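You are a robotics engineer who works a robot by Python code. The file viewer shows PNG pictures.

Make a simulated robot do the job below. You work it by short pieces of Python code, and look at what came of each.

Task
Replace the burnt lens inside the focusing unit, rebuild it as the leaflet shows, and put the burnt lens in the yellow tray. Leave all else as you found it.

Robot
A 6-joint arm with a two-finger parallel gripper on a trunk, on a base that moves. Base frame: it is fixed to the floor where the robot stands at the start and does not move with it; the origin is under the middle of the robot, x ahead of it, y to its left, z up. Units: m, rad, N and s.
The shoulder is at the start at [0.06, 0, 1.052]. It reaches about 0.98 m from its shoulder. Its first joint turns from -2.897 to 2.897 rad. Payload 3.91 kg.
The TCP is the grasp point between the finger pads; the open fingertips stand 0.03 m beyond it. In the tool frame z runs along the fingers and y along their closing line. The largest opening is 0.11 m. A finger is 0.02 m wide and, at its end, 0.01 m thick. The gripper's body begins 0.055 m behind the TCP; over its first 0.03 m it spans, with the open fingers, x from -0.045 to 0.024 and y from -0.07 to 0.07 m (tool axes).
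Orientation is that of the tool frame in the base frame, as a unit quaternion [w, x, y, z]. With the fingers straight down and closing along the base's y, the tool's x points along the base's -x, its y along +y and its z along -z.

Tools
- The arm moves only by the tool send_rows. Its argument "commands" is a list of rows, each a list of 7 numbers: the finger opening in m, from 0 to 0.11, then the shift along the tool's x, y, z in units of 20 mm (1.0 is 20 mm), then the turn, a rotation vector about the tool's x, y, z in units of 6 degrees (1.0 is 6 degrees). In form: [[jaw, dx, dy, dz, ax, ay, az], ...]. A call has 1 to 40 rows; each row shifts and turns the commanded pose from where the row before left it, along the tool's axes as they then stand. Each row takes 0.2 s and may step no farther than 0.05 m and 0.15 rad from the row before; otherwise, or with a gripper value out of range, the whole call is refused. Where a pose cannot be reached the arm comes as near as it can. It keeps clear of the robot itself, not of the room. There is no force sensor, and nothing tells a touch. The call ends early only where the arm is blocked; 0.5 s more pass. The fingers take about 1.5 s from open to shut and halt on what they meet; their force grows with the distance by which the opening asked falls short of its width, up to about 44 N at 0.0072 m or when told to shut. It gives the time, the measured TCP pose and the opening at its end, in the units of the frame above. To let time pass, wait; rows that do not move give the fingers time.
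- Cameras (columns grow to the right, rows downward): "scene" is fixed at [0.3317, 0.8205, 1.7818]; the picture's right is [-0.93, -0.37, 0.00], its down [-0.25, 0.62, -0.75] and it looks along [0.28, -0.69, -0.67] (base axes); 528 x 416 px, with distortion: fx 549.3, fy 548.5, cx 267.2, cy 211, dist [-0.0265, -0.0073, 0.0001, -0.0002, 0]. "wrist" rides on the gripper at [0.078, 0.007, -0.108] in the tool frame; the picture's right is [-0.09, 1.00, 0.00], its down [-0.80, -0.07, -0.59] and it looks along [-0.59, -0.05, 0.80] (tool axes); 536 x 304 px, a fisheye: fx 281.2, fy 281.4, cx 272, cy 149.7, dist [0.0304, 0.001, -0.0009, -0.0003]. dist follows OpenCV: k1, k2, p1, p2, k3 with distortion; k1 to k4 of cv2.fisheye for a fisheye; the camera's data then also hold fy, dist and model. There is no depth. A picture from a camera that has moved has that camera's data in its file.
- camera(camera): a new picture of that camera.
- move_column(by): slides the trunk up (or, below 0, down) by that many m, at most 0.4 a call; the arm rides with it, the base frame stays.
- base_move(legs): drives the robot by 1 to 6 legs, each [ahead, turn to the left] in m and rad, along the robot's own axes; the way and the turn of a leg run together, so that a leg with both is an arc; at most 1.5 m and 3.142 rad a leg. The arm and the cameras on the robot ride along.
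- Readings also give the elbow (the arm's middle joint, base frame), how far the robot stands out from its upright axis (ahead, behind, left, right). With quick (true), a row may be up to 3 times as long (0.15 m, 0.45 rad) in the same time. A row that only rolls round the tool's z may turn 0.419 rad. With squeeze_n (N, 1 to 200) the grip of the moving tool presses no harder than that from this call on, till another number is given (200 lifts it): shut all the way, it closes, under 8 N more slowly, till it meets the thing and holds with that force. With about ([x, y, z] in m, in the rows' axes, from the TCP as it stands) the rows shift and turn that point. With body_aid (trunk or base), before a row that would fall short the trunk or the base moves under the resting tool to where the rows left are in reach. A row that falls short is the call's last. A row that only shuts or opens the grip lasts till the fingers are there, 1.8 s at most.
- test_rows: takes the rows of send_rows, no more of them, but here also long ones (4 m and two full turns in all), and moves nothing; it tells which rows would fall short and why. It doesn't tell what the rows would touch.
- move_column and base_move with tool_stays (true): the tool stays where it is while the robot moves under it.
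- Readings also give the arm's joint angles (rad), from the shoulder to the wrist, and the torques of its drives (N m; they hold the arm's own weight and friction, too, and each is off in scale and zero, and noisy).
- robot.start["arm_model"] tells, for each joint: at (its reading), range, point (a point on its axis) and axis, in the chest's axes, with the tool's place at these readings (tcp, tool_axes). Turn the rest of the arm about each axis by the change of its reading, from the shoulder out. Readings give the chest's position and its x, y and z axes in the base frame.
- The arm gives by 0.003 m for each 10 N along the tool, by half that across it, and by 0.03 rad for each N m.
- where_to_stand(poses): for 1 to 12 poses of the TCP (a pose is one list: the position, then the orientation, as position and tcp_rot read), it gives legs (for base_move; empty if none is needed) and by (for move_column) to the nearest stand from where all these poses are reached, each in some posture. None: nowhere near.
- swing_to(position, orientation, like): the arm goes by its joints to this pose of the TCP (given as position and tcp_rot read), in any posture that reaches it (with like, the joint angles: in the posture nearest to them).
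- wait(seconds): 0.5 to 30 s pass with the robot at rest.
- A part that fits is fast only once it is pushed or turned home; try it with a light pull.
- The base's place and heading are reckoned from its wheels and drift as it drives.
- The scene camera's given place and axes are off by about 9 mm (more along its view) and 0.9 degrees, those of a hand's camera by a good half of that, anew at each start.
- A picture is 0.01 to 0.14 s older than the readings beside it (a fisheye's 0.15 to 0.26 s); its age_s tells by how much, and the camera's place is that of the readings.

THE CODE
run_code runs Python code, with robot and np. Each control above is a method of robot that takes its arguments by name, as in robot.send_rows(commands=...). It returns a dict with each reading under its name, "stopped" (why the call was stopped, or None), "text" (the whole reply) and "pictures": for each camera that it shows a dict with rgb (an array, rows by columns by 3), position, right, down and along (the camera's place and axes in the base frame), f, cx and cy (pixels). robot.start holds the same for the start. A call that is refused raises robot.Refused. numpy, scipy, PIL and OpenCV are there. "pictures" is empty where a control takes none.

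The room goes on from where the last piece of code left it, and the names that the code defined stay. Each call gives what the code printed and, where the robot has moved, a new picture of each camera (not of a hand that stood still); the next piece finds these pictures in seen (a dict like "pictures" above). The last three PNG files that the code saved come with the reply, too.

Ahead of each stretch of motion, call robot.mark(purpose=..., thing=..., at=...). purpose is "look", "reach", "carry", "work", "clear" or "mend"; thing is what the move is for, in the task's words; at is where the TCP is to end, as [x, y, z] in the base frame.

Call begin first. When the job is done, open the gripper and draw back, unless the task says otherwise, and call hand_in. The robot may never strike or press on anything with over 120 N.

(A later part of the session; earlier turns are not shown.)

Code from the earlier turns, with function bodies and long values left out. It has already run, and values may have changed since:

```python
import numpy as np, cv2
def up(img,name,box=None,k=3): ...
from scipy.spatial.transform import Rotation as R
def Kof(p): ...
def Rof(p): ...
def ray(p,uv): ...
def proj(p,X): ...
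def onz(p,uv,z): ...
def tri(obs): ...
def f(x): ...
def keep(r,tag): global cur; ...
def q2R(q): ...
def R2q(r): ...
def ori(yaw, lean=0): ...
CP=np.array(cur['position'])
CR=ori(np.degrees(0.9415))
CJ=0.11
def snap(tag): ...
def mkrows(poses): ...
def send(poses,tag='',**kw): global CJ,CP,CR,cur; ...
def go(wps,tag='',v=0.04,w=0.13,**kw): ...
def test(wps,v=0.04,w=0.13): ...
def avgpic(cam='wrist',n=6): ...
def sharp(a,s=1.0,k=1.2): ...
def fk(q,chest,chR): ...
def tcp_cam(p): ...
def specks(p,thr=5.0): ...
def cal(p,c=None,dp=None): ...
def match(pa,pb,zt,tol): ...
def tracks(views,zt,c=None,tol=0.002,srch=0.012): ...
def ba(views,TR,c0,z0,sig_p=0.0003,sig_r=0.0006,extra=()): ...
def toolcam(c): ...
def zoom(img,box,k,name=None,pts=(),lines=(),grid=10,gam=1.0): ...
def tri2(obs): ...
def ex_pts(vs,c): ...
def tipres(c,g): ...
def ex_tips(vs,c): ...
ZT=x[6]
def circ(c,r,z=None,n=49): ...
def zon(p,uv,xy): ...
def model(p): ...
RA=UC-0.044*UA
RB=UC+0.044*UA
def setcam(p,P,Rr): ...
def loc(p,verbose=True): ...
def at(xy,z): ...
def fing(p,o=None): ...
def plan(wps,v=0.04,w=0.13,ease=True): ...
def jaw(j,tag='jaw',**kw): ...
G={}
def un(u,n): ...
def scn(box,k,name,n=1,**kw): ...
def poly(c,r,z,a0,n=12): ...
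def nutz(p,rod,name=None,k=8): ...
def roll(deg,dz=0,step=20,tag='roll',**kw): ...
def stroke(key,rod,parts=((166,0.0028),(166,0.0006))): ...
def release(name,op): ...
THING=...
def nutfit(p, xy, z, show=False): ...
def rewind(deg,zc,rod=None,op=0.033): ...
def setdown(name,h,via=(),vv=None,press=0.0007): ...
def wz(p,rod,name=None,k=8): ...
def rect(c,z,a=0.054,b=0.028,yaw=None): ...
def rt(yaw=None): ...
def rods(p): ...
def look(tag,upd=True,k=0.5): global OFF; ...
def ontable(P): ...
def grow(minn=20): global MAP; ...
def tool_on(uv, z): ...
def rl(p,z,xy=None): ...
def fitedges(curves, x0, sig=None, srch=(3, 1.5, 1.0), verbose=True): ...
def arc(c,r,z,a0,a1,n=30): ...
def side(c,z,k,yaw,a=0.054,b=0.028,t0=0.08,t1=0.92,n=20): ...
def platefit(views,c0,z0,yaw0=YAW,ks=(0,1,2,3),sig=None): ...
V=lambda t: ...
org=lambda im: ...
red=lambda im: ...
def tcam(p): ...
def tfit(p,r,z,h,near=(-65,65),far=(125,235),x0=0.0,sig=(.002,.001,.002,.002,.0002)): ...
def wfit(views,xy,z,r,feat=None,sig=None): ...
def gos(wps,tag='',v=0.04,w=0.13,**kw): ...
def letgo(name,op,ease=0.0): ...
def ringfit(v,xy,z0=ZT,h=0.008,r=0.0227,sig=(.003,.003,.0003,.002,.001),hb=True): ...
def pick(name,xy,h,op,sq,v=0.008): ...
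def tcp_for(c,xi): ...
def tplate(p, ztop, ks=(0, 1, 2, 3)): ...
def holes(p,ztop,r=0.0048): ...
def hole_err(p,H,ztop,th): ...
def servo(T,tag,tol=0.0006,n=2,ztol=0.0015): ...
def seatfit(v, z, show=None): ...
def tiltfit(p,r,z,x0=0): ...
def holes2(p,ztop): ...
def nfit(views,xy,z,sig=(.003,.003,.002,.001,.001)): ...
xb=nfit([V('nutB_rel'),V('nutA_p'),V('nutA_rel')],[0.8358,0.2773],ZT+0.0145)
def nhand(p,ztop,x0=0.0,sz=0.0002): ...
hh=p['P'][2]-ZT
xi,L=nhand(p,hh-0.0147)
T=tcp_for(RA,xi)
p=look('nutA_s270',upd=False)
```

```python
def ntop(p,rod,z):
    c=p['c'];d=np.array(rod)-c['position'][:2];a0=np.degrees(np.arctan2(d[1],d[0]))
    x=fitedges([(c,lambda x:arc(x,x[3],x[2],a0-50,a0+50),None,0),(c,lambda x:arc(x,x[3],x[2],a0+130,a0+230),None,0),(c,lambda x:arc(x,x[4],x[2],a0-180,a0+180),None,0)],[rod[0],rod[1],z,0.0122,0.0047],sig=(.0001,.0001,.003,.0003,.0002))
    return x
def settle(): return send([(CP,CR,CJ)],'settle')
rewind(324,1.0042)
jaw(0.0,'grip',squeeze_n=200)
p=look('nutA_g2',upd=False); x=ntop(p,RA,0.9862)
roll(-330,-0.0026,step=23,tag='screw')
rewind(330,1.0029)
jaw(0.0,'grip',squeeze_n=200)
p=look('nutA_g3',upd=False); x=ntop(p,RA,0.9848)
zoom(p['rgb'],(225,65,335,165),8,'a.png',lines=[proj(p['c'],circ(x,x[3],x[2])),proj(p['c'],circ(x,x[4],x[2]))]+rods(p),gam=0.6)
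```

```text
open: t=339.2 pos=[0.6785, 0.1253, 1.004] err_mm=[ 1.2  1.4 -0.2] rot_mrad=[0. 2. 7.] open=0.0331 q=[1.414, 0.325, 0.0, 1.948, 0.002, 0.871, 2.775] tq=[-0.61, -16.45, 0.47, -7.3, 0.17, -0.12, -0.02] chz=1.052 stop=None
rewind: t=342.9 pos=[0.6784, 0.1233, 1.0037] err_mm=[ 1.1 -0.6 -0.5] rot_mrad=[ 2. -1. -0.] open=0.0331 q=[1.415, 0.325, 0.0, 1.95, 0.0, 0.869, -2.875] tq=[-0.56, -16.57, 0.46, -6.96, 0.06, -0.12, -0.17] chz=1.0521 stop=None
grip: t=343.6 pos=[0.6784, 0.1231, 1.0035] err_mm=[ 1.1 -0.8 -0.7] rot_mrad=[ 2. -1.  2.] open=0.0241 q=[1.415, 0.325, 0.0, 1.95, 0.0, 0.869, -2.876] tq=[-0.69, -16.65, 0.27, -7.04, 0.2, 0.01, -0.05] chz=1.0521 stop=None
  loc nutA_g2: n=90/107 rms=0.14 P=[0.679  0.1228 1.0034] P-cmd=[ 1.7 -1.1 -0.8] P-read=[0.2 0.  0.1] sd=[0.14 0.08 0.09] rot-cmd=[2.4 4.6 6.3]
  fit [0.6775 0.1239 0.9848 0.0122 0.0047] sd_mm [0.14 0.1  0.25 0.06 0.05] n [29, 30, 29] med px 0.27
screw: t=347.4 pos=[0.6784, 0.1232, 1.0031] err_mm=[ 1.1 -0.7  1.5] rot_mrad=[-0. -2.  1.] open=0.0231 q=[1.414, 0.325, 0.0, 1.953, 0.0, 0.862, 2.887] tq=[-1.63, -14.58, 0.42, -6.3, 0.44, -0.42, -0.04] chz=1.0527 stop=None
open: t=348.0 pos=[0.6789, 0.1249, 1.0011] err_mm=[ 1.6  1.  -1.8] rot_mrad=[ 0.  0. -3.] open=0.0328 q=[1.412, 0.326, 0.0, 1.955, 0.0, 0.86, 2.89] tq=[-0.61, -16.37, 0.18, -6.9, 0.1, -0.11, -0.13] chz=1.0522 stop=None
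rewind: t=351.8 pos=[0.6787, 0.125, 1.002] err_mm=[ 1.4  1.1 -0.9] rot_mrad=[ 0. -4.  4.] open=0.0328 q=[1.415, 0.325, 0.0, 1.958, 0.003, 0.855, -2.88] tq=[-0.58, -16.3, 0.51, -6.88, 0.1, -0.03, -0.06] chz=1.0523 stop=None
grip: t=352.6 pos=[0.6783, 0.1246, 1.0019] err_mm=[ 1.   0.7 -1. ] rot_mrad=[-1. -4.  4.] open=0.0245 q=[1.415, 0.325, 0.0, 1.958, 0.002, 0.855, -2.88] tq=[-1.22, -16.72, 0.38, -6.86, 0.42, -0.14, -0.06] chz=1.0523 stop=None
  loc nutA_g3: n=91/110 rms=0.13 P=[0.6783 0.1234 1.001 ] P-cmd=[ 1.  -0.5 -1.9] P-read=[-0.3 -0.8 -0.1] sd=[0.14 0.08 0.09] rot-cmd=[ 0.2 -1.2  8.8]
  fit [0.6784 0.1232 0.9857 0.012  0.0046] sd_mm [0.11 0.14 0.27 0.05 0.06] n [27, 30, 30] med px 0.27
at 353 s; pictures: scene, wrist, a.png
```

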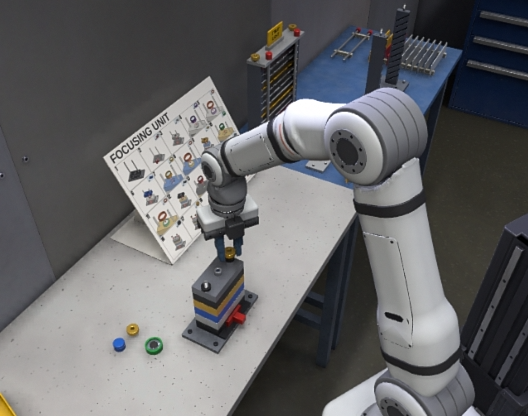

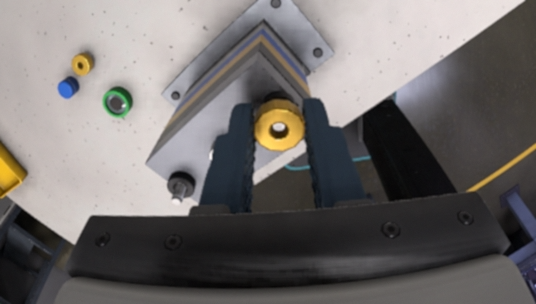

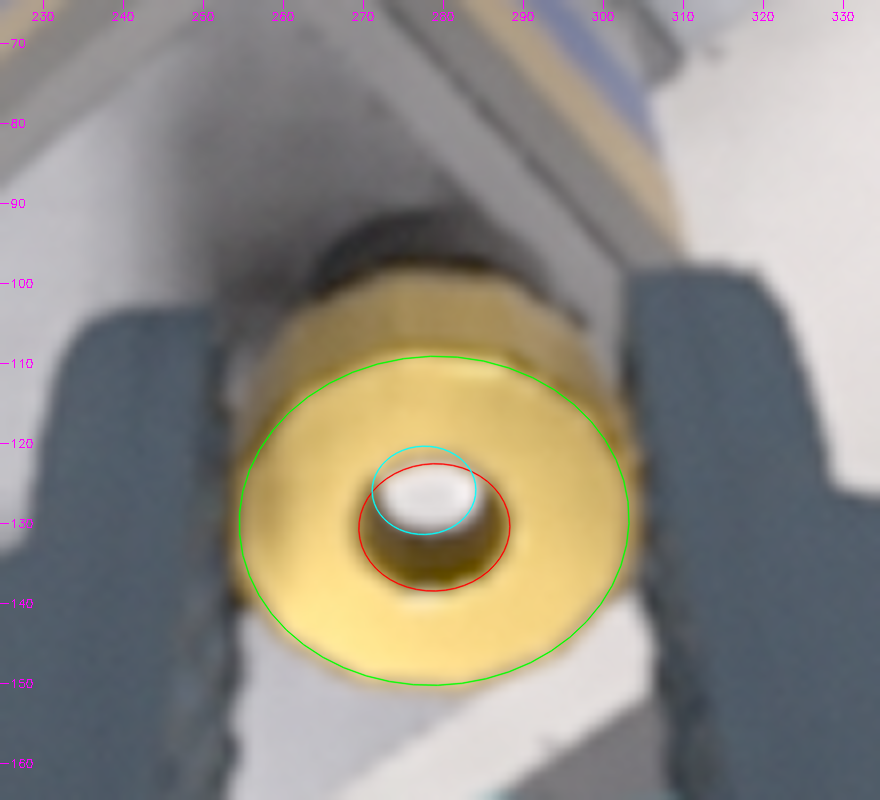

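```python
roll(-330,-0.0026,step=23,tag='screw')
rewind(330,1.0022)
jaw(0.0,'grip',squeeze_n=200)
p=look('nutA_g4',upd=False); x=ntop(p,RA,0.9842)
roll(-330,-0.0026,step=23,tag='screw')
p=look('nutA_s1245',upd=False); x=ntop(p,RA,0.9828)
zoom(p['rgb'],(225,65,335,165),8,'a.png',lines=[proj(p['c'],circ(x,x[3],x[2])),proj(p['c'],circ(x,x[4],x[2]))]+rods(p),gam=0.6)
v=V('nutA2'); x=ntop(v,RA,0.9818)
zoom(v['rgb'],(225,65,335,165),8,'b.png',lines=[proj(v['c'],circ(x,x[3],x[2])),proj(v['c'],circ(x,x[4],x[2]))]+rods(v),gam=0.6)
```

```text
screw: t=356.3 pos=[0.6783, 0.1245, 1.0] err_mm=[ 1.   0.6 -0.3] rot_mrad=[ 2. -2.  5.] open=0.0245 q=[1.414, 0.326, 0.0, 1.958, 0.003, 0.855, 2.878] tq=[-2.17, -15.96, 0.25, -6.12, 0.96, -0.23, -0.15] chz=1.0523 stop=None
open: t=356.9 pos=[0.6782, 0.1257, 1.0] err_mm=[ 0.9  1.8 -2.2] rot_mrad=[ 2. -2.  3.] open=0.0323 q=[1.414, 0.325, 0.0, 1.96, 0.003, 0.857, 2.878] tq=[-0.89, -17.06, 0.31, -6.78, -0.06, 0.05, -0.04] chz=1.0523 stop=None
rewind: t=360.7 pos=[0.6787, 0.1252, 1.0] err_mm=[ 1.4  1.3 -2.2] rot_mrad=[-0. -0.  4.] open=0.0323 q=[1.414, 0.326, 0.0, 1.957, 0.0, 0.86, -2.876] tq=[-0.04, -17.07, 0.47, -6.95, 0.15, 0.0, -0.01] chz=1.0523 stop=None
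grip: t=361.5 pos=[0.6761, 0.1244, 1.0007] err_mm=[-1.2  0.5 -1.5] rot_mrad=[1. 2. 2.] open=0.0248 q=[1.414, 0.326, 0.0, 1.957, -0.002, 0.86, -2.876] tq=[-1.14, -16.6, 0.23, -6.92, 0.25, -0.26, -0.02] chz=1.0523 stop=None
  loc nutA_g4: n=86/102 rms=0.14 P=[0.6782 0.1235 1.0008] P-cmd=[ 0.9 -0.4 -1.4] P-read=[ 1.  -1.4  1. ] sd=[0.14 0.08 0.09] rot-cmd=[0.9 3.9 9.2]
  fit [0.6777 0.1239 0.9827 0.0121 0.0048] sd_mm [0.13 0.1  0.25 0.05 0.06] n [28, 30, 30] med px 0.24
screw: t=365.2 pos=[0.6779, 0.1255, 0.9997] err_mm=[0.6 1.6 0.1] rot_mrad=[-2.  0. -3.] open=0.0248 q=[1.414, 0.328, 0.0, 1.957, -0.003, 0.855, 2.892] tq=[-1.14, -14.42, 0.54, -6.49, 0.52, -0.51, -0.01] chz=1.0521 stop=None
  loc nutA_s1245: n=115/135 rms=0.15 P=[0.678  0.1233 0.9993] P-cmd=[ 0.7 -0.6 -0.3] P-read=[ 0.2 -1.8  0.3] sd=[0.12 0.08 0.04] rot-cmd=[-1.1  2.4 26.4]
  fit [0.6784 0.123  0.9833 0.0124 0.0045] sd_mm [0.1  0.09 0.18 0.05 0.07] n [29, 25, 29] med px 0.34
  fit [0.6784 0.1237 0.9828 0.0123 0.0044] sd_mm [0.1  0.08 0.18 0.05 0.07] n [27, 25, 26] med px 0.3
at 365 s; pictures: scene, wrist, a.png, b.png
```

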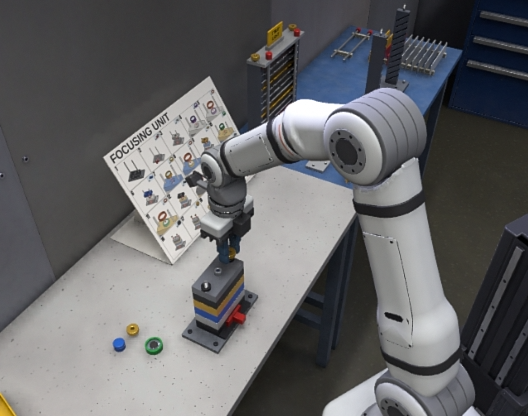

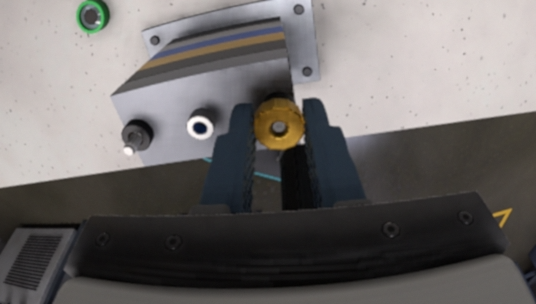

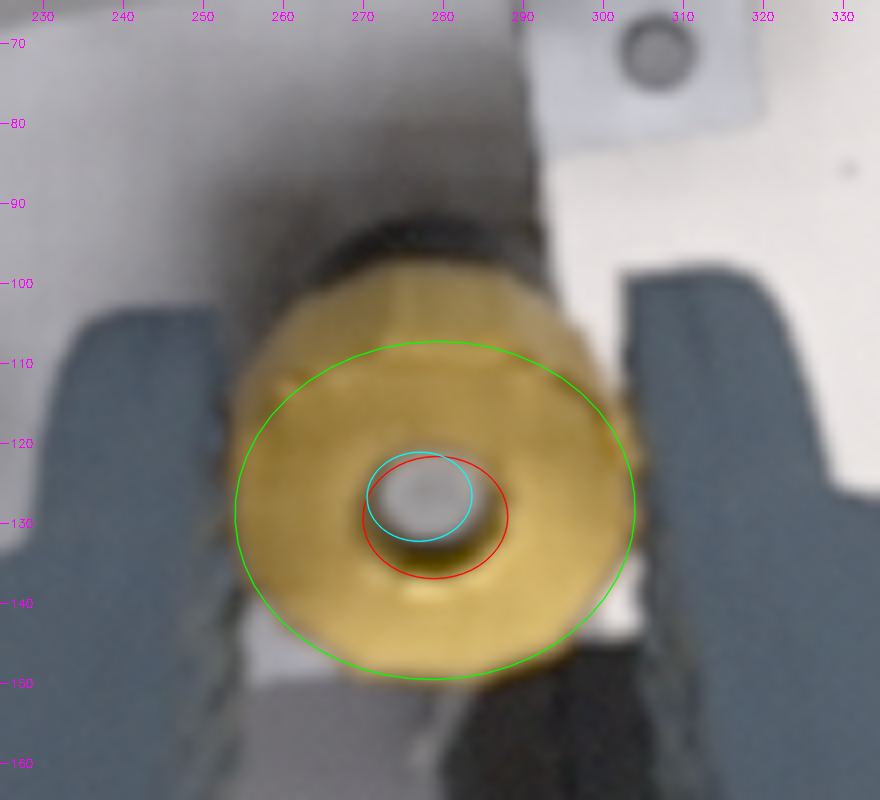

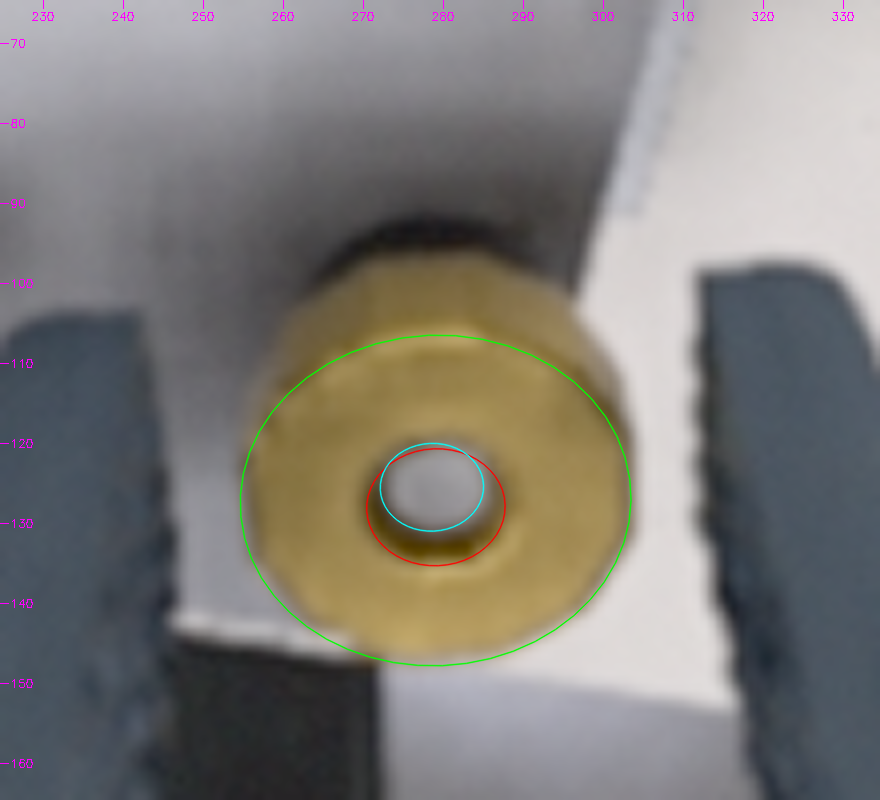

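```python
rewind(330,1.0018)
jaw(0.0,'grip',squeeze_n=200)
p=look('nutA_g5b',upd=False); x=ntop(p,RA,0.9828)
tot=0
for d in [90,40,40,40,40,40,40]:
    r=roll(-d,-0.0016 if tot==0 else -0.00015,step=16,tag='snug');tot+=d
    er=(q2R(r['tcp_rot'])*CR.inv()).as_rotvec()[2]
    if abs(r['joint torques'][-1]+0.07)>0.3 or er>0.018: break
print('turned',tot)
p=look('nutA_t',upd=False); x=ntop(p,RA,0.9822)
zoom(p['rgb'],(225,65,335,165),8,'a.png',lines=[proj(p['c'],circ(x,x[3],x[2])),proj(p['c'],circ(x,x[4],x[2]))]+rods(p),gam=0.6)
```

```text
open: t=365.9 pos=[0.6793, 0.1247, 0.9998] err_mm=[ 2.   0.8 -2. ] rot_mrad=[-2.  2.  5.] open=0.0334 q=[1.412, 0.328, 0.0, 1.957, -0.002, 0.855, 2.887] tq=[-0.55, -16.45, 0.41, -7.03, 0.0, 0.0, -0.15] chz=1.0521 stop=None
rewind: t=369.7 pos=[0.6802, 0.1235, 0.9987] err_mm=[ 2.9 -0.4 -3.1] rot_mrad=[-4. -0.  4.] open=0.0334 q=[1.412, 0.33, 0.0, 1.957, -0.003, 0.853, -2.873] tq=[-0.19, -15.92, 0.36, -7.02, 0.08, -0.12, 0.01] chz=1.0521 stop=None
grip: t=370.5 pos=[0.6771, 0.1225, 0.9991] err_mm=[-0.2 -1.4 -2.7] rot_mrad=[-4. -0.  4.] open=0.023 q=[1.414, 0.332, 0.0, 1.955, -0.005, 0.853, -2.873] tq=[-0.92, -16.94, 0.57, -6.59, 0.52, -0.16, -0.08] chz=1.0521 stop=None
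  loc nutA_g5b: n=90/105 rms=0.15 P=[0.6792 0.1227 0.9986] P-cmd=[ 1.9 -1.3 -3.2] P-read=[ 1.5 -0.2  0. ] sd=[0.14 0.08 0.09] rot-cmd=[-2.9  2.9  8.4]
  fit [0.6777 0.1239 0.9817 0.0121 0.0049] sd_mm [0.14 0.11 0.26 0.05 0.05] n [26, 30, 27] med px 0.21
snug: t=372.6 pos=[0.6781, 0.123, 0.9983] err_mm=[ 0.8 -0.9 -1.9] rot_mrad=[-2.  4. -0.] open=0.023 q=[1.414, 0.332, 0.0, 1.958, -0.005, 0.853, -1.299] tq=[-2.38, -16.06, 0.43, -7.13, 0.82, -0.78, -0.01] chz=1.0521 stop=None
snug: t=373.8 pos=[0.6764, 0.1238, 0.9986] err_mm=[-0.9 -0.1 -1.4] rot_mrad=[-0.  2.  4.] open=0.023 q=[1.414, 0.33, 0.0, 1.962, -0.003, 0.853, -0.607] tq=[-1.73, -16.57, 0.29, -7.73, 0.91, -0.61, -0.09] chz=1.0521 stop=None
snug: t=375.0 pos=[0.6764, 0.1256, 0.9988] err_mm=[-0.9  1.7 -1.1] rot_mrad=[-0.  6.  5.] open=0.023 q=[1.414, 0.332, 0.0, 1.958, -0.002, 0.857, 0.091] tq=[-0.52, -16.88, 0.18, -7.72, 0.28, -0.64, -0.07] chz=1.0521 stop=None
snug: t=376.2 pos=[0.6779, 0.1252, 0.9983] err_mm=[ 0.6  1.3 -1.4] rot_mrad=[-2.  4.  7.] open=0.023 q=[1.41, 0.33, 0.0, 1.962, -0.003, 0.853, 0.792] tq=[-1.69, -16.98, 0.26, -7.23, 0.85, -0.28, 0.07] chz=1.0521 stop=None
snug: t=377.4 pos=[0.6779, 0.1254, 0.9983] err_mm=[ 0.6  1.5 -1.3] rot_mrad=[ 0.  0. 22.] open=0.0231 q=[1.412, 0.33, 0.0, 1.96, 0.0, 0.852, 1.471] tq=[0.58, -15.22, 0.35, -5.52, 0.39, 0.27, 0.79] chz=1.0515 stop=None
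turned 250
  loc nutA_t: n=36/84 rms=0.16 P=[0.6788 0.1243 0.9975] P-cmd=[ 1.5  0.4 -2.1] P-read=[ 0.3 -1.4 -0.2] sd=[0.23 0.17 0.16] rot-cmd=[-1.3  2.3 42.1]
  fit [0.6786 0.1239 0.9829 0.0125 0.0045] sd_mm [0.09 0.1  0.19 0.05 0.06] n [30, 29, 28] med px 0.24
at 377 s; pictures: scene, wrist, a.png
```

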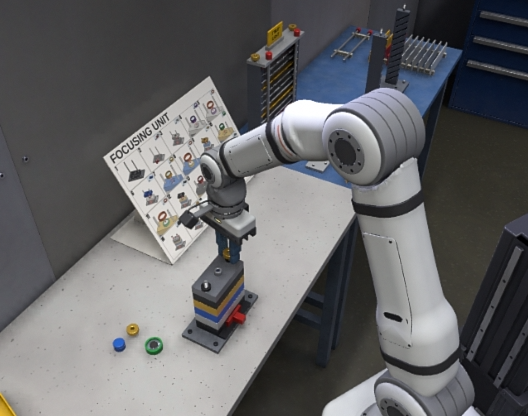

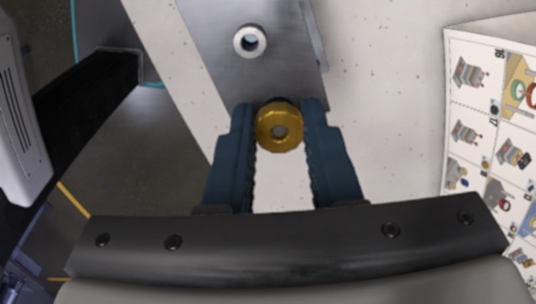

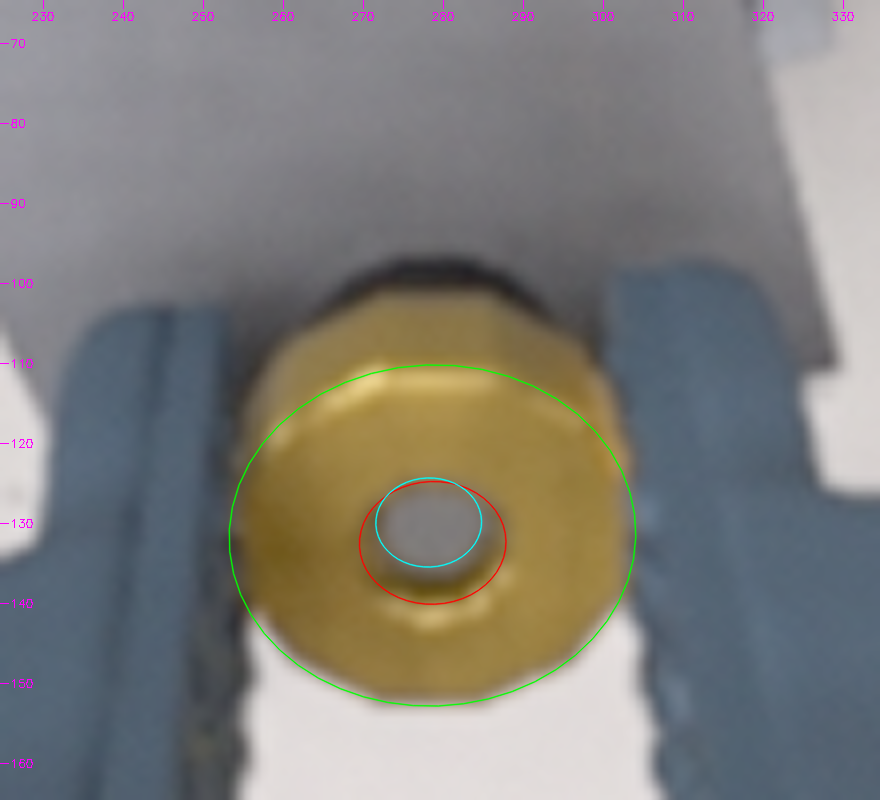

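```python
z0=p['P'][2]
Rn=R.from_euler('z',1.2,degrees=True)*CR
send([(CP+[0,0,0.002],Rn,CJ),(CP+[0,0,0.004],Rn,CJ),(CP+[0,0,0.004],Rn,CJ)],'light pull')
p=look('nutA_pull',upd=False); x=ntop(p,RA,0.9822)
print('rise mm',(p['P'][2]-z0)*1000)
zoom(p['rgb'],(225,65,335,165),8,'a.png',lines=[proj(p['c'],circ(x,x[3],x[2])),proj(p['c'],circ(x,x[4],x[2]))]+rods(p),gam=0.6)
print((CR*ori(0).inv()).as_rotvec(degrees=True))
```

```text
light pull: t=378.0 pos=[0.6779, 0.1254, 0.9983] err_mm=[ 0.6  1.5 -5.3] rot_mrad=[ 1.  3. -2.] open=0.0231 q=[1.412, 0.328, 0.0, 1.96, 0.0, 0.853, 1.471] tq=[-0.36, -19.84, 0.46, -9.25, 0.47, 0.4, -0.1] chz=1.0513 stop=None
  loc nutA_pull: n=38/90 rms=0.15 P=[0.679  0.1246 0.9976] P-cmd=[ 1.7  0.6 -6. ] P-read=[ 0.5 -1.1 -0.1] sd=[0.25 0.16 0.13] rot-cmd=[-2.5  3.   3.3]
  fit [0.6786 0.1239 0.9826 0.0124 0.0043] sd_mm [0.08 0.1  0.19 0.04 0.06] n [30, 29, 27] med px 0.2
rise mm 0.07044602686023804
[   0.        0.     -111.2469]
at 378 s; pictures: scene, wrist, a.png
```

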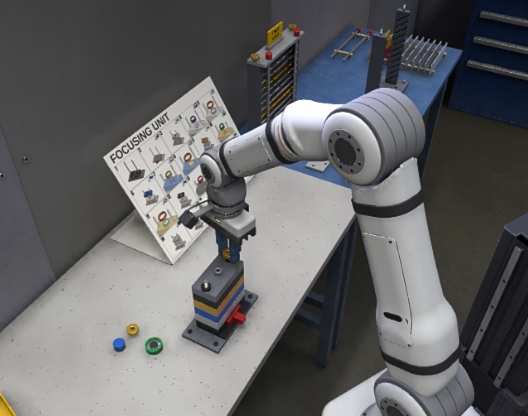

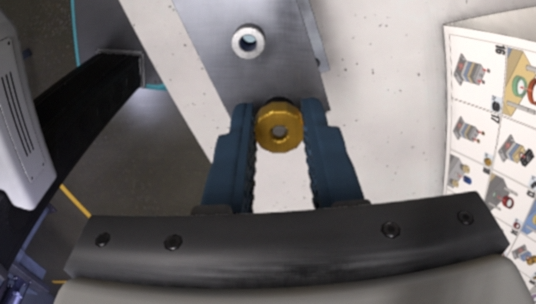

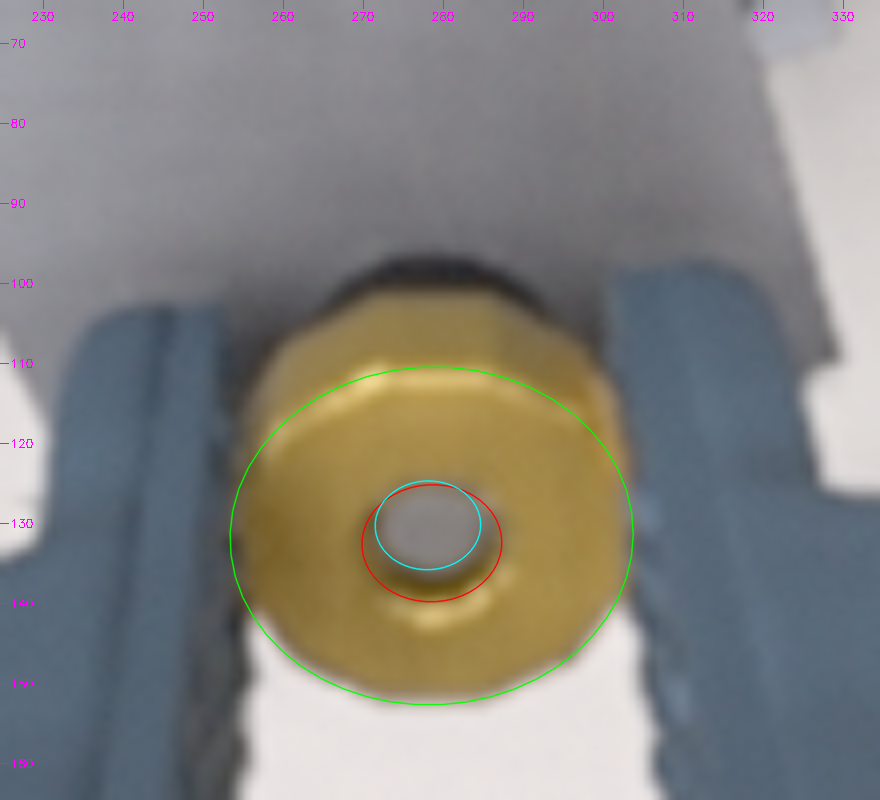

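```python
robot.mark(purpose='clear',thing=THING['nutA'],at=[float(CP[0]),float(CP[1]),1.022])
send([(CP+[0,0,-0.002],CR,0.036),(CP+[0,0,-0.002],CR,0.036),(CP+[0,0,-0.002],CR,0.036)],'let go nutA')
print(cur['opening'])
xy=xb[:2];h=0.0337
robot.mark(purpose='reach',thing=THING['nutB'],at=[float(xy[0]),float(xy[1]),float(ZT+h)])
OFF=np.array([0.0015,0.0014,-0.001])
ps=plan([(np.array([CP[0],CP[1],1.024]),None,0.036),(at(un(0.0,0.06),1.026),rt(-55),None),(at(un(0.09,0.125),0.98),rt(25),None),(at(xy,ZT+h+0.05),rt(84),None),(at(xy,ZT+h+0.016),None,None)],v=[0.02,0.04,0.04,0.04,0.02],w=0.28)
send(ps+[ps[-1]],'to nutB',quick=True)
p=look('nutB_p')
xb=nfit([V('nutB_rel'),V('nutA_p'),V('nutB_p')],[0.8358,0.2773],ZT+0.0145)
zoom(p['rgb'],(200,60,360,180),6,'b.png',lines=[proj(p['c'],circ(xb,xb[3],xb[2])),proj(p['c'],circ(xb,xb[4],xb[2]))],gam=0.7)
```

```text
let go nutA: t=378.7 pos=[0.6782, 0.125, 1.0004] err_mm=[ 0.9  1.1 -1.2] rot_mrad=[0. 0. 1.] open=0.0362 q=[1.412, 0.328, 0.0, 1.957, 0.0, 0.857, 1.471] tq=[-0.5, -16.4, 0.31, -6.76, 0.11, 0.08, -0.03] chz=1.0516 stop=None
0.0362
to nutB: t=382.5 pos=[0.8355, 0.2782, 0.8666] err_mm=[ 1.3  2.3 -3.2] rot_mrad=[0. 0. 5.] open=0.0362 q=[1.045, 0.749, 0.0, 1.653, 0.002, 0.738, -1.567] tq=[-0.54, -24.41, 0.34, -5.9, 0.05, -0.09, -0.04] chz=1.0515 stop=None
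  loc nutB_p: n=81/86 rms=0.16 P=[0.8352 0.278  0.8681] P-cmd=[ 1.   2.1 -1.7] P-read=[-0.5  0.1  1.5] sd=[0.04 0.03 0.03] rot-cmd=[ 3.4 -2.2  7.8]
  fit [0.8357 0.2774 0.8335 0.0122 0.0046] sd_mm [0.04 0.14 0.22 0.03 0.04] n [30, 30, 30, 30, 30, 30, 30, 30, 30] med px 0.25
at 382 s; pictures: scene, wrist, b.png
```

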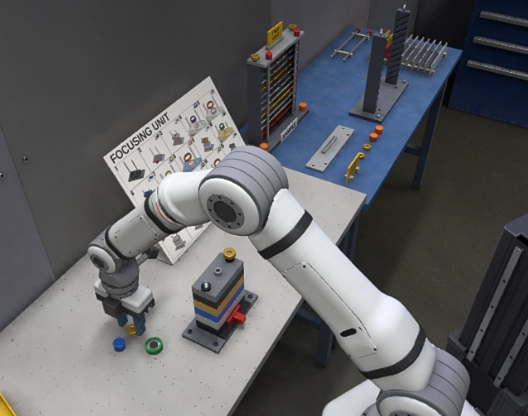

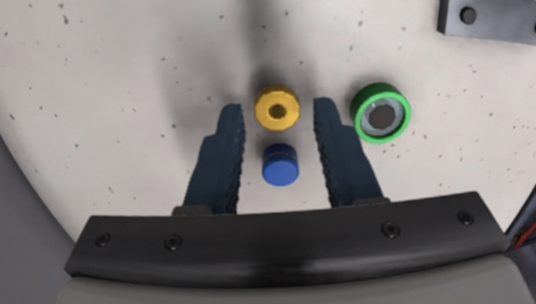

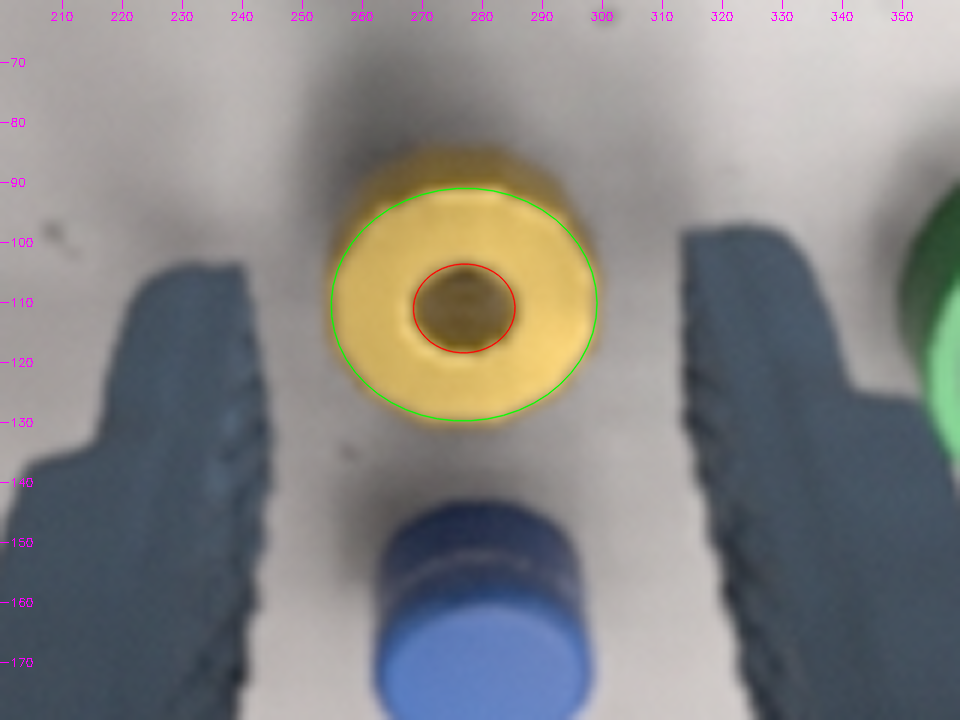

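```python
xy=xb[:2];h=0.0337
OFF=np.array([0.0012,0.0015,-0.0014])
p=pick('nutB',xy,h,0.036,200)
hh=p['P'][2]-ZT;G['nutB']['h2']=hh;print('h',hh)
xi,L=nhand(p,hh-0.0146);G['nutB']['xi']=xi
T=tcp_for(RB,xi);zt=0.9804+hh
robot.mark(purpose='carry',thing=THING['nutB'],at=[float(T[0]),float(T[1]),float(zt-0.007)])
OFF=np.array([0.0011,0.0008,0.0])
gos([(CP+[0,0,0.035],None,None),(at(un(0.10,0.115),0.985),None,None),(at(un(0.06,0.05),1.031),None,None),(at(T,1.029),None,None),(at(T,zt+0.003),None,None)],'nutB over rod',v=[0.025,0.04,0.04,0.03,0.01])
p=servo(np.r_[T,zt+0.002],'nutB_h',tol=0.0007,n=2)
if np.linalg.norm(p['P'][:2]-T)<0.0008:
    gos([(CP+np.r_[(T-p['P'][:2])*0.6,zt-0.0045-p['P'][2]],None,None)],'nutB on',v=0.004)
    p=look('nutB_i1',upd=False)
    print('err',(T-p['P'][:2])*1000,'nut bottom',p['P'][2]-hh)
xi2,L2=nhand(p,hh-0.0146)
zoom(p['rgb'],(225,65,335,165),8,'a.png',lines=L+rods(p),gam=0.6)
```

```text
down nutB: t=383.7 pos=[0.835, 0.2784, 0.8527] err_mm=[ 0.5  2.5 -1.5] rot_mrad=[0. 0. 2.] open=0.0362 q=[1.045, 0.775, 0.0, 1.655, 0.0, 0.712, -1.566] tq=[-0.63, -23.69, 0.28, -6.01, 0.1, -0.03, -0.07] chz=1.0515 stop=None
  loc nutB_p2: n=68/73 rms=0.17 P=[0.8358 0.2778 0.8514] P-cmd=[ 1.3  1.9 -2.8] P-read=[ 0.1 -0.7 -0.3] sd=[0.03 0.03 0.03] rot-cmd=[ 3.1 -3.3  6.2]
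   off [-0.1 -0.4  1.4]
centre: t=384.3 pos=[0.8364, 0.2775, 0.8534] err_mm=[ 2.   2.  -1.9] rot_mrad=[0. 0. 2.] open=0.0362 q=[1.047, 0.771, 0.0, 1.653, 0.002, 0.714, -1.567] tq=[-0.21, -24.13, 0.4, -5.81, -0.01, -0.07, -0.12] chz=1.0515 stop=None
grip nutB: t=385.0 pos=[0.8365, 0.2774, 0.8533] err_mm=[ 2.1  1.9 -2. ] rot_mrad=[-0. -3.  2.] open=0.0231 q=[1.047, 0.771, 0.0, 1.653, 0.002, 0.714, -1.567] tq=[-0.54, -23.99, 0.46, -6.03, 0.09, 0.01, -0.09] chz=1.0515 stop=None
  loc nutB_p3: n=65/69 rms=0.15 P=[0.8358 0.2771 0.8526] P-cmd=[ 1.4  1.6 -2.7] P-read=[-1.1 -0.2 -1. ] sd=[0.03 0.03 0.03] rot-cmd=[ 2.9 -3.2  6.4]
h 0.03349293471413228
  fit [-0.0001  0.0003  0.0189  0.0122  0.0048] sd_mm [0.13 0.06 0.2  0.05 0.05] n [28, 30, 30] med px 0.21
nutB over rod: t=387.7 pos=[0.6872, 0.2091, 1.017] err_mm=[ 0.4 -1.4  0.1] rot_mrad=[0. 0. 2.] open=0.0231 q=[1.234, 0.255, 0.0, 2.014, 0.002, 0.871, -1.754] tq=[-0.95, -16.1, 0.3, -6.82, 0.04, 0.02, 0.02] chz=1.0515 stop=None
  loc nutB_h: n=95/108 rms=0.13 P=[0.6874 0.2092 1.0164] P-cmd=[ 0.6 -1.3 -0.5] P-read=[-0.5 -0.2  0.1] sd=[0.11 0.12 0.11] rot-cmd=[ 1.9 -0.8  7.8]
trim: t=388.2 pos=[0.6861, 0.2118, 1.0163] err_mm=[-1.1 -0.4 -0.6] rot_mrad=[-0. -3.  2.] open=0.0231 q=[1.229, 0.253, 0.0, 2.016, 0.0, 0.869, -1.749] tq=[-0.35, -16.05, 0.42, -6.73, 0.1, -0.03, -0.13] chz=1.0515 stop=None
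  loc nutB_h0: n=90/104 rms=0.14 P=[0.688  0.2108 1.0156] P-cmd=[ 0.8 -1.4 -1.3] P-read=[ 0.7 -1.1  0.4] sd=[0.11 0.12 0.11] rot-cmd=[ 1.7 -1.2  7.3]
   left mm [-0.13  0.55  0.32]
nutB on: t=389.2 pos=[0.6882, 0.2118, 1.0087] err_mm=[ 1.1 -0.7 -2. ] rot_mrad=[-3. -3.  4.] open=0.0231 q=[1.225, 0.264, 0.0, 2.023, -0.003, 0.853, -1.744] tq=[-2.11, -14.67, 0.43, -6.79, 0.77, -0.1, 0.0] chz=1.0515 stop=None
  loc nutB_i1: n=92/108 rms=0.15 P=[0.688  0.2117 1.0102] P-cmd=[ 0.9 -0.8 -0.5] P-read=[-0.4 -0.5  1.3] sd=[0.11 0.12 0.11] rot-cmd=[-1.1  0.9  7.5]
err [-0.1539 -0.4196] nut bottom 0.9767435170249544
  fit [-0.0003  0.0003  0.0189  0.0126  0.0049] sd_mm [0.13 0.05 0.2  0.05 0.05] n [30, 29, 30] med px 0.21
at 389 s; pictures: scene, wrist, a.png
```

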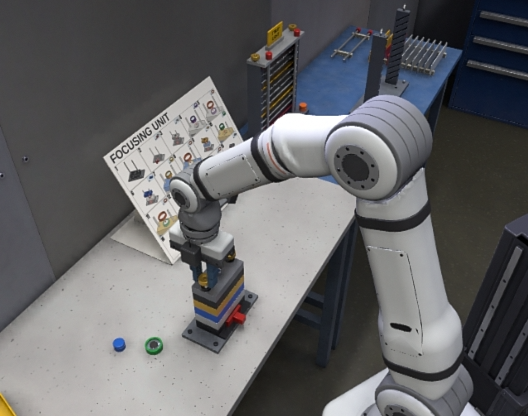

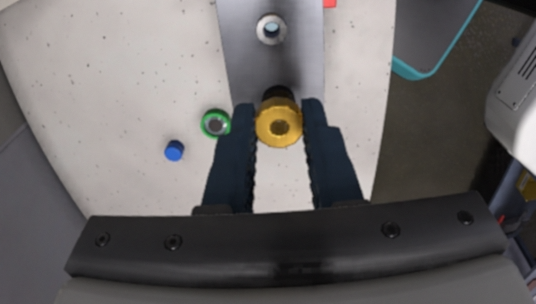

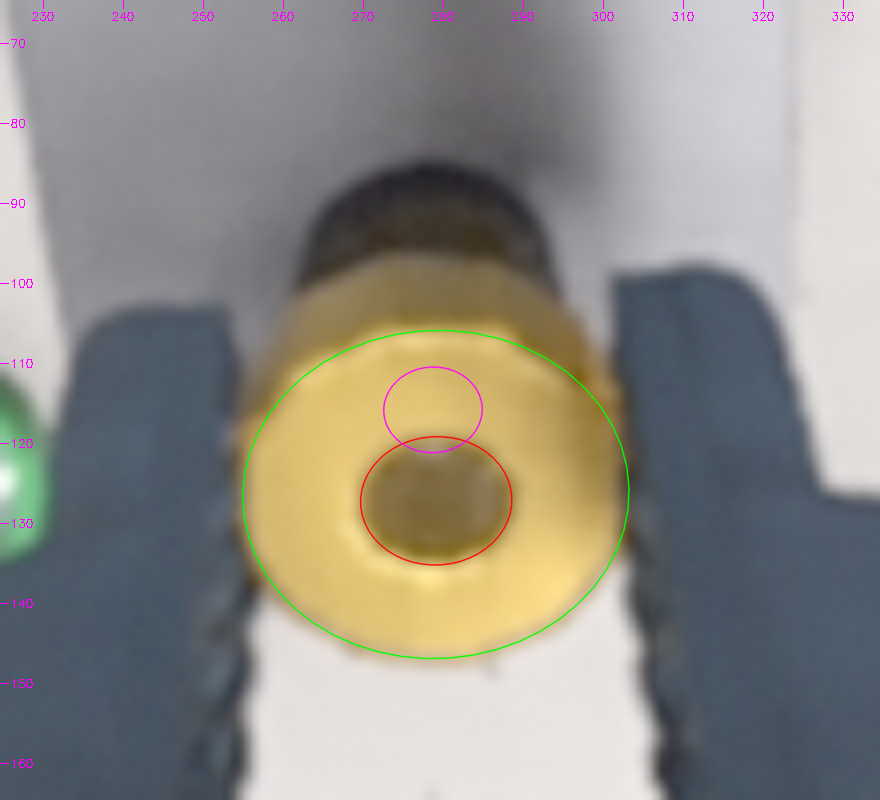

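```python
gos([(np.array([0.6870,0.2112,1.0047]),None,None)],'nutB to thread',v=0.004)
p=look('nutB_i2',upd=False)
print('err',(T-p['P'][:2])*1000,'nut bottom',p['P'][2]-hh)
if p['P'][2]-hh<0.9742:
    robot.mark(purpose='work',thing=THING['nutB'],at=[float(RB[0]),float(RB[1]),1.0003])
    roll(-264,-0.0011,step=23,tag='screw')
    p=look('nutB_s264',upd=False)
    print('nut bottom',p['P'][2]-hh)
zoom(p['rgb'],(225,65,335,165),8,'a.png',lines=L+rods(p),gam=0.6)
```

```text
nutB to thread: t=390.3 pos=[0.6879, 0.2115, 1.0063] err_mm=[0.9 0.3 1.6] rot_mrad=[-3. -3.  4.] open=0.0231 q=[1.229, 0.269, 0.0, 2.025, -0.002, 0.846, -1.747] tq=[-1.09, -10.91, 0.35, -5.29, 0.38, -0.54, 0.02] chz=1.0524 stop=None
  loc nutB_i2: n=88/96 rms=0.14 P=[0.6876 0.2112 1.0066] P-cmd=[ 0.6 -0.   1.9] P-read=[-0.  -0.5  0.6] sd=[0.11 0.12 0.11] rot-cmd=[-0.6  0.1  8.2]
err [0.3203 0.1495] nut bottom 0.9730693414986363
screw: t=393.5 pos=[0.6878, 0.2109, 1.0058] err_mm=[ 0.8 -0.3  2.2] rot_mrad=[ 2. -2.  6.] open=0.0232 q=[1.229, 0.272, 0.0, 2.023, 0.002, 0.848, 2.855] tq=[-0.47, -10.87, 0.41, -4.69, 0.25, -0.09, -0.02] chz=1.0523 stop=None
  loc nutB_s264: n=117/134 rms=0.13 P=[0.6878 0.2108 1.0051] P-cmd=[ 0.8 -0.4  1.5] P-read=[ 0.2 -0.9 -0.3] sd=[0.14 0.08 0.05] rot-cmd=[ 2.1  4.3 22.2]
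nut bottom 0.9715992559399239
at 393 s; pictures: scene, wrist, a.png
```

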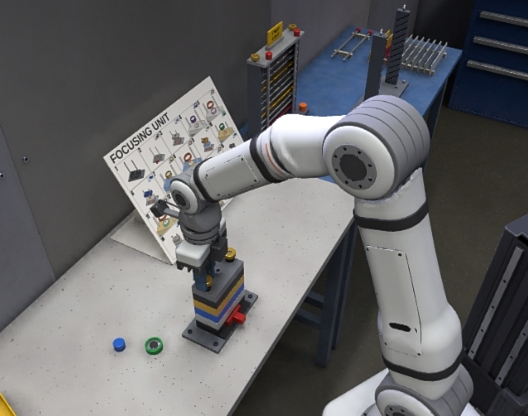

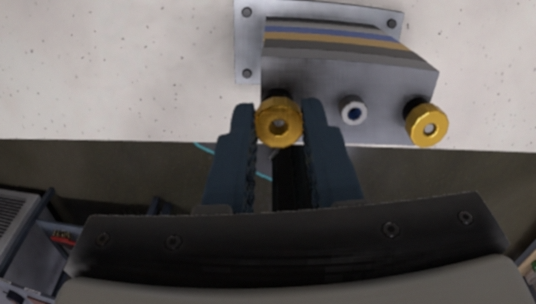

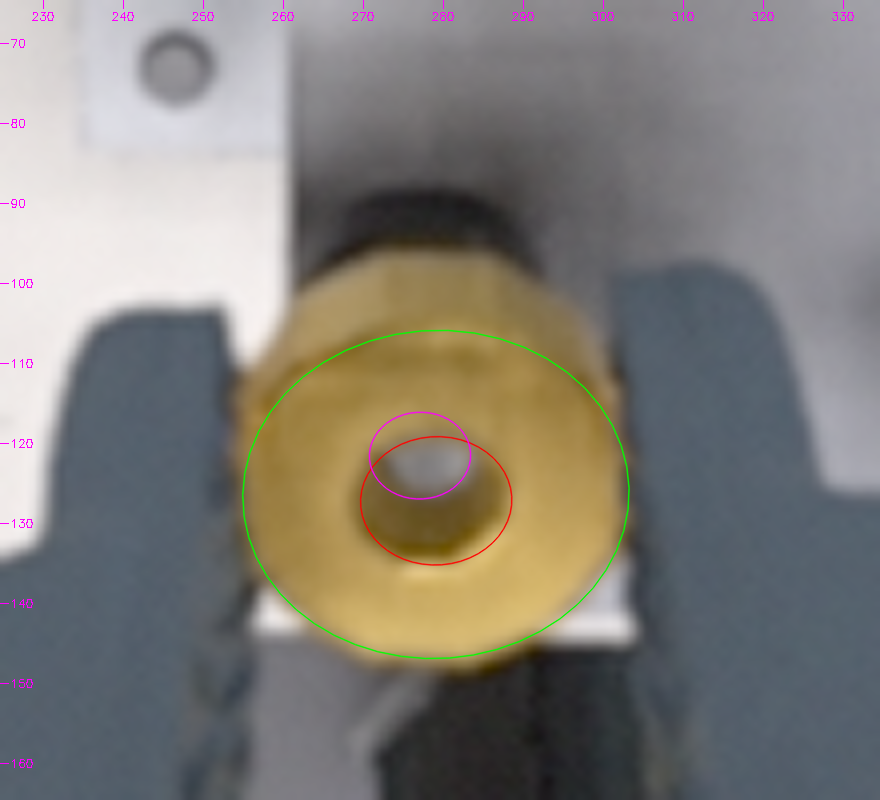

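```python
for k,zc in enumerate([1.0058,1.0046,1.0034]):
    rewind(330,zc)
    jaw(0.0,'grip',squeeze_n=200)
    p=look('nutB_g%d'%k,upd=False)
    r=roll(-330,-0.0024,step=23,tag='screw')
    p=look('nutB_e%d'%k,upd=False); x=ntop(p,RB,0.9855-0.00135*k)
    if abs(r['joint torques'][-1]+0.07)>0.35: break
zoom(p['rgb'],(225,65,335,165),8,'a.png',lines=[proj(p['c'],circ(x,x[3],x[2])),proj(p['c'],circ(x,x[4],x[2]))]+rods(p),gam=0.6)
```

```text
open: t=394.1 pos=[0.6877, 0.2128, 1.0051] err_mm=[ 0.7  1.6 -0.7] rot_mrad=[ 2. -0.  4.] open=0.0329 q=[1.227, 0.271, 0.0, 2.026, 0.002, 0.845, 2.857] tq=[-0.51, -15.64, 0.16, -6.75, 0.06, -0.14, -0.06] chz=1.0522 stop=None
rewind: t=398.0 pos=[0.6887, 0.2121, 1.004] err_mm=[ 1.7  0.9 -1.8] rot_mrad=[1. 2. 6.] open=0.0329 q=[1.225, 0.276, 0.0, 2.025, -0.002, 0.843, -2.897] tq=[0.1, -16.02, 0.38, -6.57, 0.14, 0.06, -0.05] chz=1.0523 stop=None
grip: t=398.7 pos=[0.6882, 0.2108, 1.0037] err_mm=[ 1.2 -0.4 -2.1] rot_mrad=[-1.  2.  6.] open=0.0244 q=[1.227, 0.276, 0.0, 2.025, -0.003, 0.843, -2.897] tq=[-1.78, -15.48, 0.22, -7.05, 0.71, -0.17, -0.04] chz=1.0523 stop=None
  loc nutB_g0: n=101/109 rms=0.13 P=[0.688  0.2108 1.0024] P-cmd=[ 1.  -0.4 -3.4] P-read=[-0.3 -0.8 -0.6] sd=[0.11 0.08 0.07] rot-cmd=[-0.1  6.8  8.9]
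screw: t=402.7 pos=[0.6873, 0.2122, 1.0002] err_mm=[ 0.3  1.  -3.2] rot_mrad=[-2. -2. -2.] open=0.0244 q=[1.227, 0.276, 0.0, 2.03, -0.002, 0.834, 2.868] tq=[-0.71, -13.13, 0.45, -5.7, 0.39, 0.04, -0.13] chz=1.0524 stop=None
  loc nutB_e0: n=113/127 rms=0.12 P=[0.688  0.2109 1.0011] P-cmd=[ 1.  -0.3 -2.3] P-read=[ 0.2 -0.7  0.3] sd=[0.13 0.07 0.05] rot-cmd=[0.4 2.9 2.8]
  fit [0.6876 0.211  0.9849 0.0122 0.0049] sd_mm [0.1  0.07 0.18 0.05 0.08] n [30, 26, 30] med px 0.39
open: t=403.2 pos=[0.6888, 0.2125, 0.9989] err_mm=[ 1.8  1.3 -4.5] rot_mrad=[0. 0. 2.] open=0.0328 q=[1.229, 0.279, 0.0, 2.032, 0.0, 0.831, 2.861] tq=[-0.55, -15.44, 0.39, -6.45, 0.05, -0.12, -0.16] chz=1.0522 stop=None
rewind: t=407.1 pos=[0.6884, 0.2119, 1.0027] err_mm=[ 1.4  0.7 -1.9] rot_mrad=[1. 2. 6.] open=0.0328 q=[1.227, 0.278, 0.0, 2.026, 0.002, 0.843, -2.902] tq=[-0.53, -15.61, 0.44, -6.75, 0.15, -0.1, -0.01] chz=1.0523 stop=None
grip: t=407.8 pos=[0.6879, 0.2107, 1.0028] err_mm=[ 0.9 -0.5 -1.8] rot_mrad=[1. 2. 6.] open=0.0245 q=[1.229, 0.278, 0.0, 2.026, 0.002, 0.843, -2.904] tq=[-1.09, -15.19, 0.52, -7.6, 0.42, -0.39, 0.06] chz=1.0523 stop=None
  loc nutB_g1: n=103/110 rms=0.12 P=[0.6876 0.2109 1.0016] P-cmd=[ 0.6 -0.3 -3. ] P-read=[ 0.  -0.6 -0.8] sd=[0.11 0.08 0.07] rot-cmd=[ 2.8  6.3 10. ]
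screw: t=411.5 pos=[0.6865, 0.211, 1.0008] err_mm=[-0.5 -0.2 -1.4] rot_mrad=[0. 0. 4.] open=0.0245 q=[1.229, 0.279, 0.0, 2.028, -0.002, 0.838, 2.861] tq=[-0.45, -13.3, 0.41, -5.68, 0.1, -0.21, -0.12] chz=1.0523 stop=None
  loc nutB_e1: n=107/117 rms=0.12 P=[0.6879 0.2109 1.0004] P-cmd=[ 0.9 -0.3 -1.8] P-read=[ 0.5 -0.6 -0.3] sd=[0.13 0.08 0.05] rot-cmd=[ 0.6  6.8 37.1]
  fit [0.6876 0.2109 0.9831 0.0128 0.0049] sd_mm [0.1  0.07 0.17 0.04 0.06] n [29, 21, 28] med px 0.2
open: t=412.3 pos=[0.6861, 0.2111, 0.9999] err_mm=[-0.9 -0.1 -3.5] rot_mrad=[0. 2. 2.] open=0.0335 q=[1.229, 0.279, 0.0, 2.03, -0.002, 0.834, 2.862] tq=[-0.48, -16.18, 0.28, -6.47, 0.07, -0.08, -0.1] chz=1.0523 stop=None
rewind: t=416.1 pos=[0.689, 0.2121, 1.0005] err_mm=[ 2.   0.9 -2.9] rot_mrad=[1. 2. 7.] open=0.0335 q=[1.227, 0.281, 0.0, 2.028, -0.002, 0.834, -2.901] tq=[-0.97, -15.41, 0.36, -6.61, 0.08, -0.08, 0.0] chz=1.0523 stop=None
grip: t=416.9 pos=[0.6885, 0.2117, 1.0001] err_mm=[ 1.5  0.5 -3.3] rot_mrad=[-1.  2.  7.] open=0.0231 q=[1.227, 0.281, 0.0, 2.03, -0.003, 0.834, -2.899] tq=[-1.51, -16.02, 0.47, -6.7, 0.6, -0.22, -0.04] chz=1.0523 stop=None
  loc nutB_g2: n=96/102 rms=0.14 P=[0.688  0.2108 0.999 ] P-cmd=[ 1.  -0.4 -4.4] P-read=[-1.  -0.9 -0.9] sd=[0.11 0.08 0.08] rot-cmd=[-0.2  5.5 10.3]
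screw: t=420.7 pos=[0.6887, 0.2123, 0.998] err_mm=[ 1.7  1.1 -3. ] rot_mrad=[-2.  0. -0.] open=0.0231 q=[1.227, 0.281, 0.0, 2.033, -0.002, 0.826, 2.866] tq=[-0.7, -13.49, 0.39, -4.07, 0.25, 0.52, 0.01] chz=1.0524 stop=None
  loc nutB_e2: n=107/119 rms=0.11 P=[0.688  0.211  0.9979] P-cmd=[ 1.  -0.2 -3.1] P-read=[-1.  -1.   0.1] sd=[0.13 0.08 0.05] rot-cmd=[-2.2  2.4 16.6]
  fit [0.6876 0.2109 0.9831 0.0122 0.0045] sd_mm [0.1  0.07 0.17 0.05 0.06] n [27, 26, 27] med px 0.25
at 421 s; pictures: scene, wrist, a.png
```

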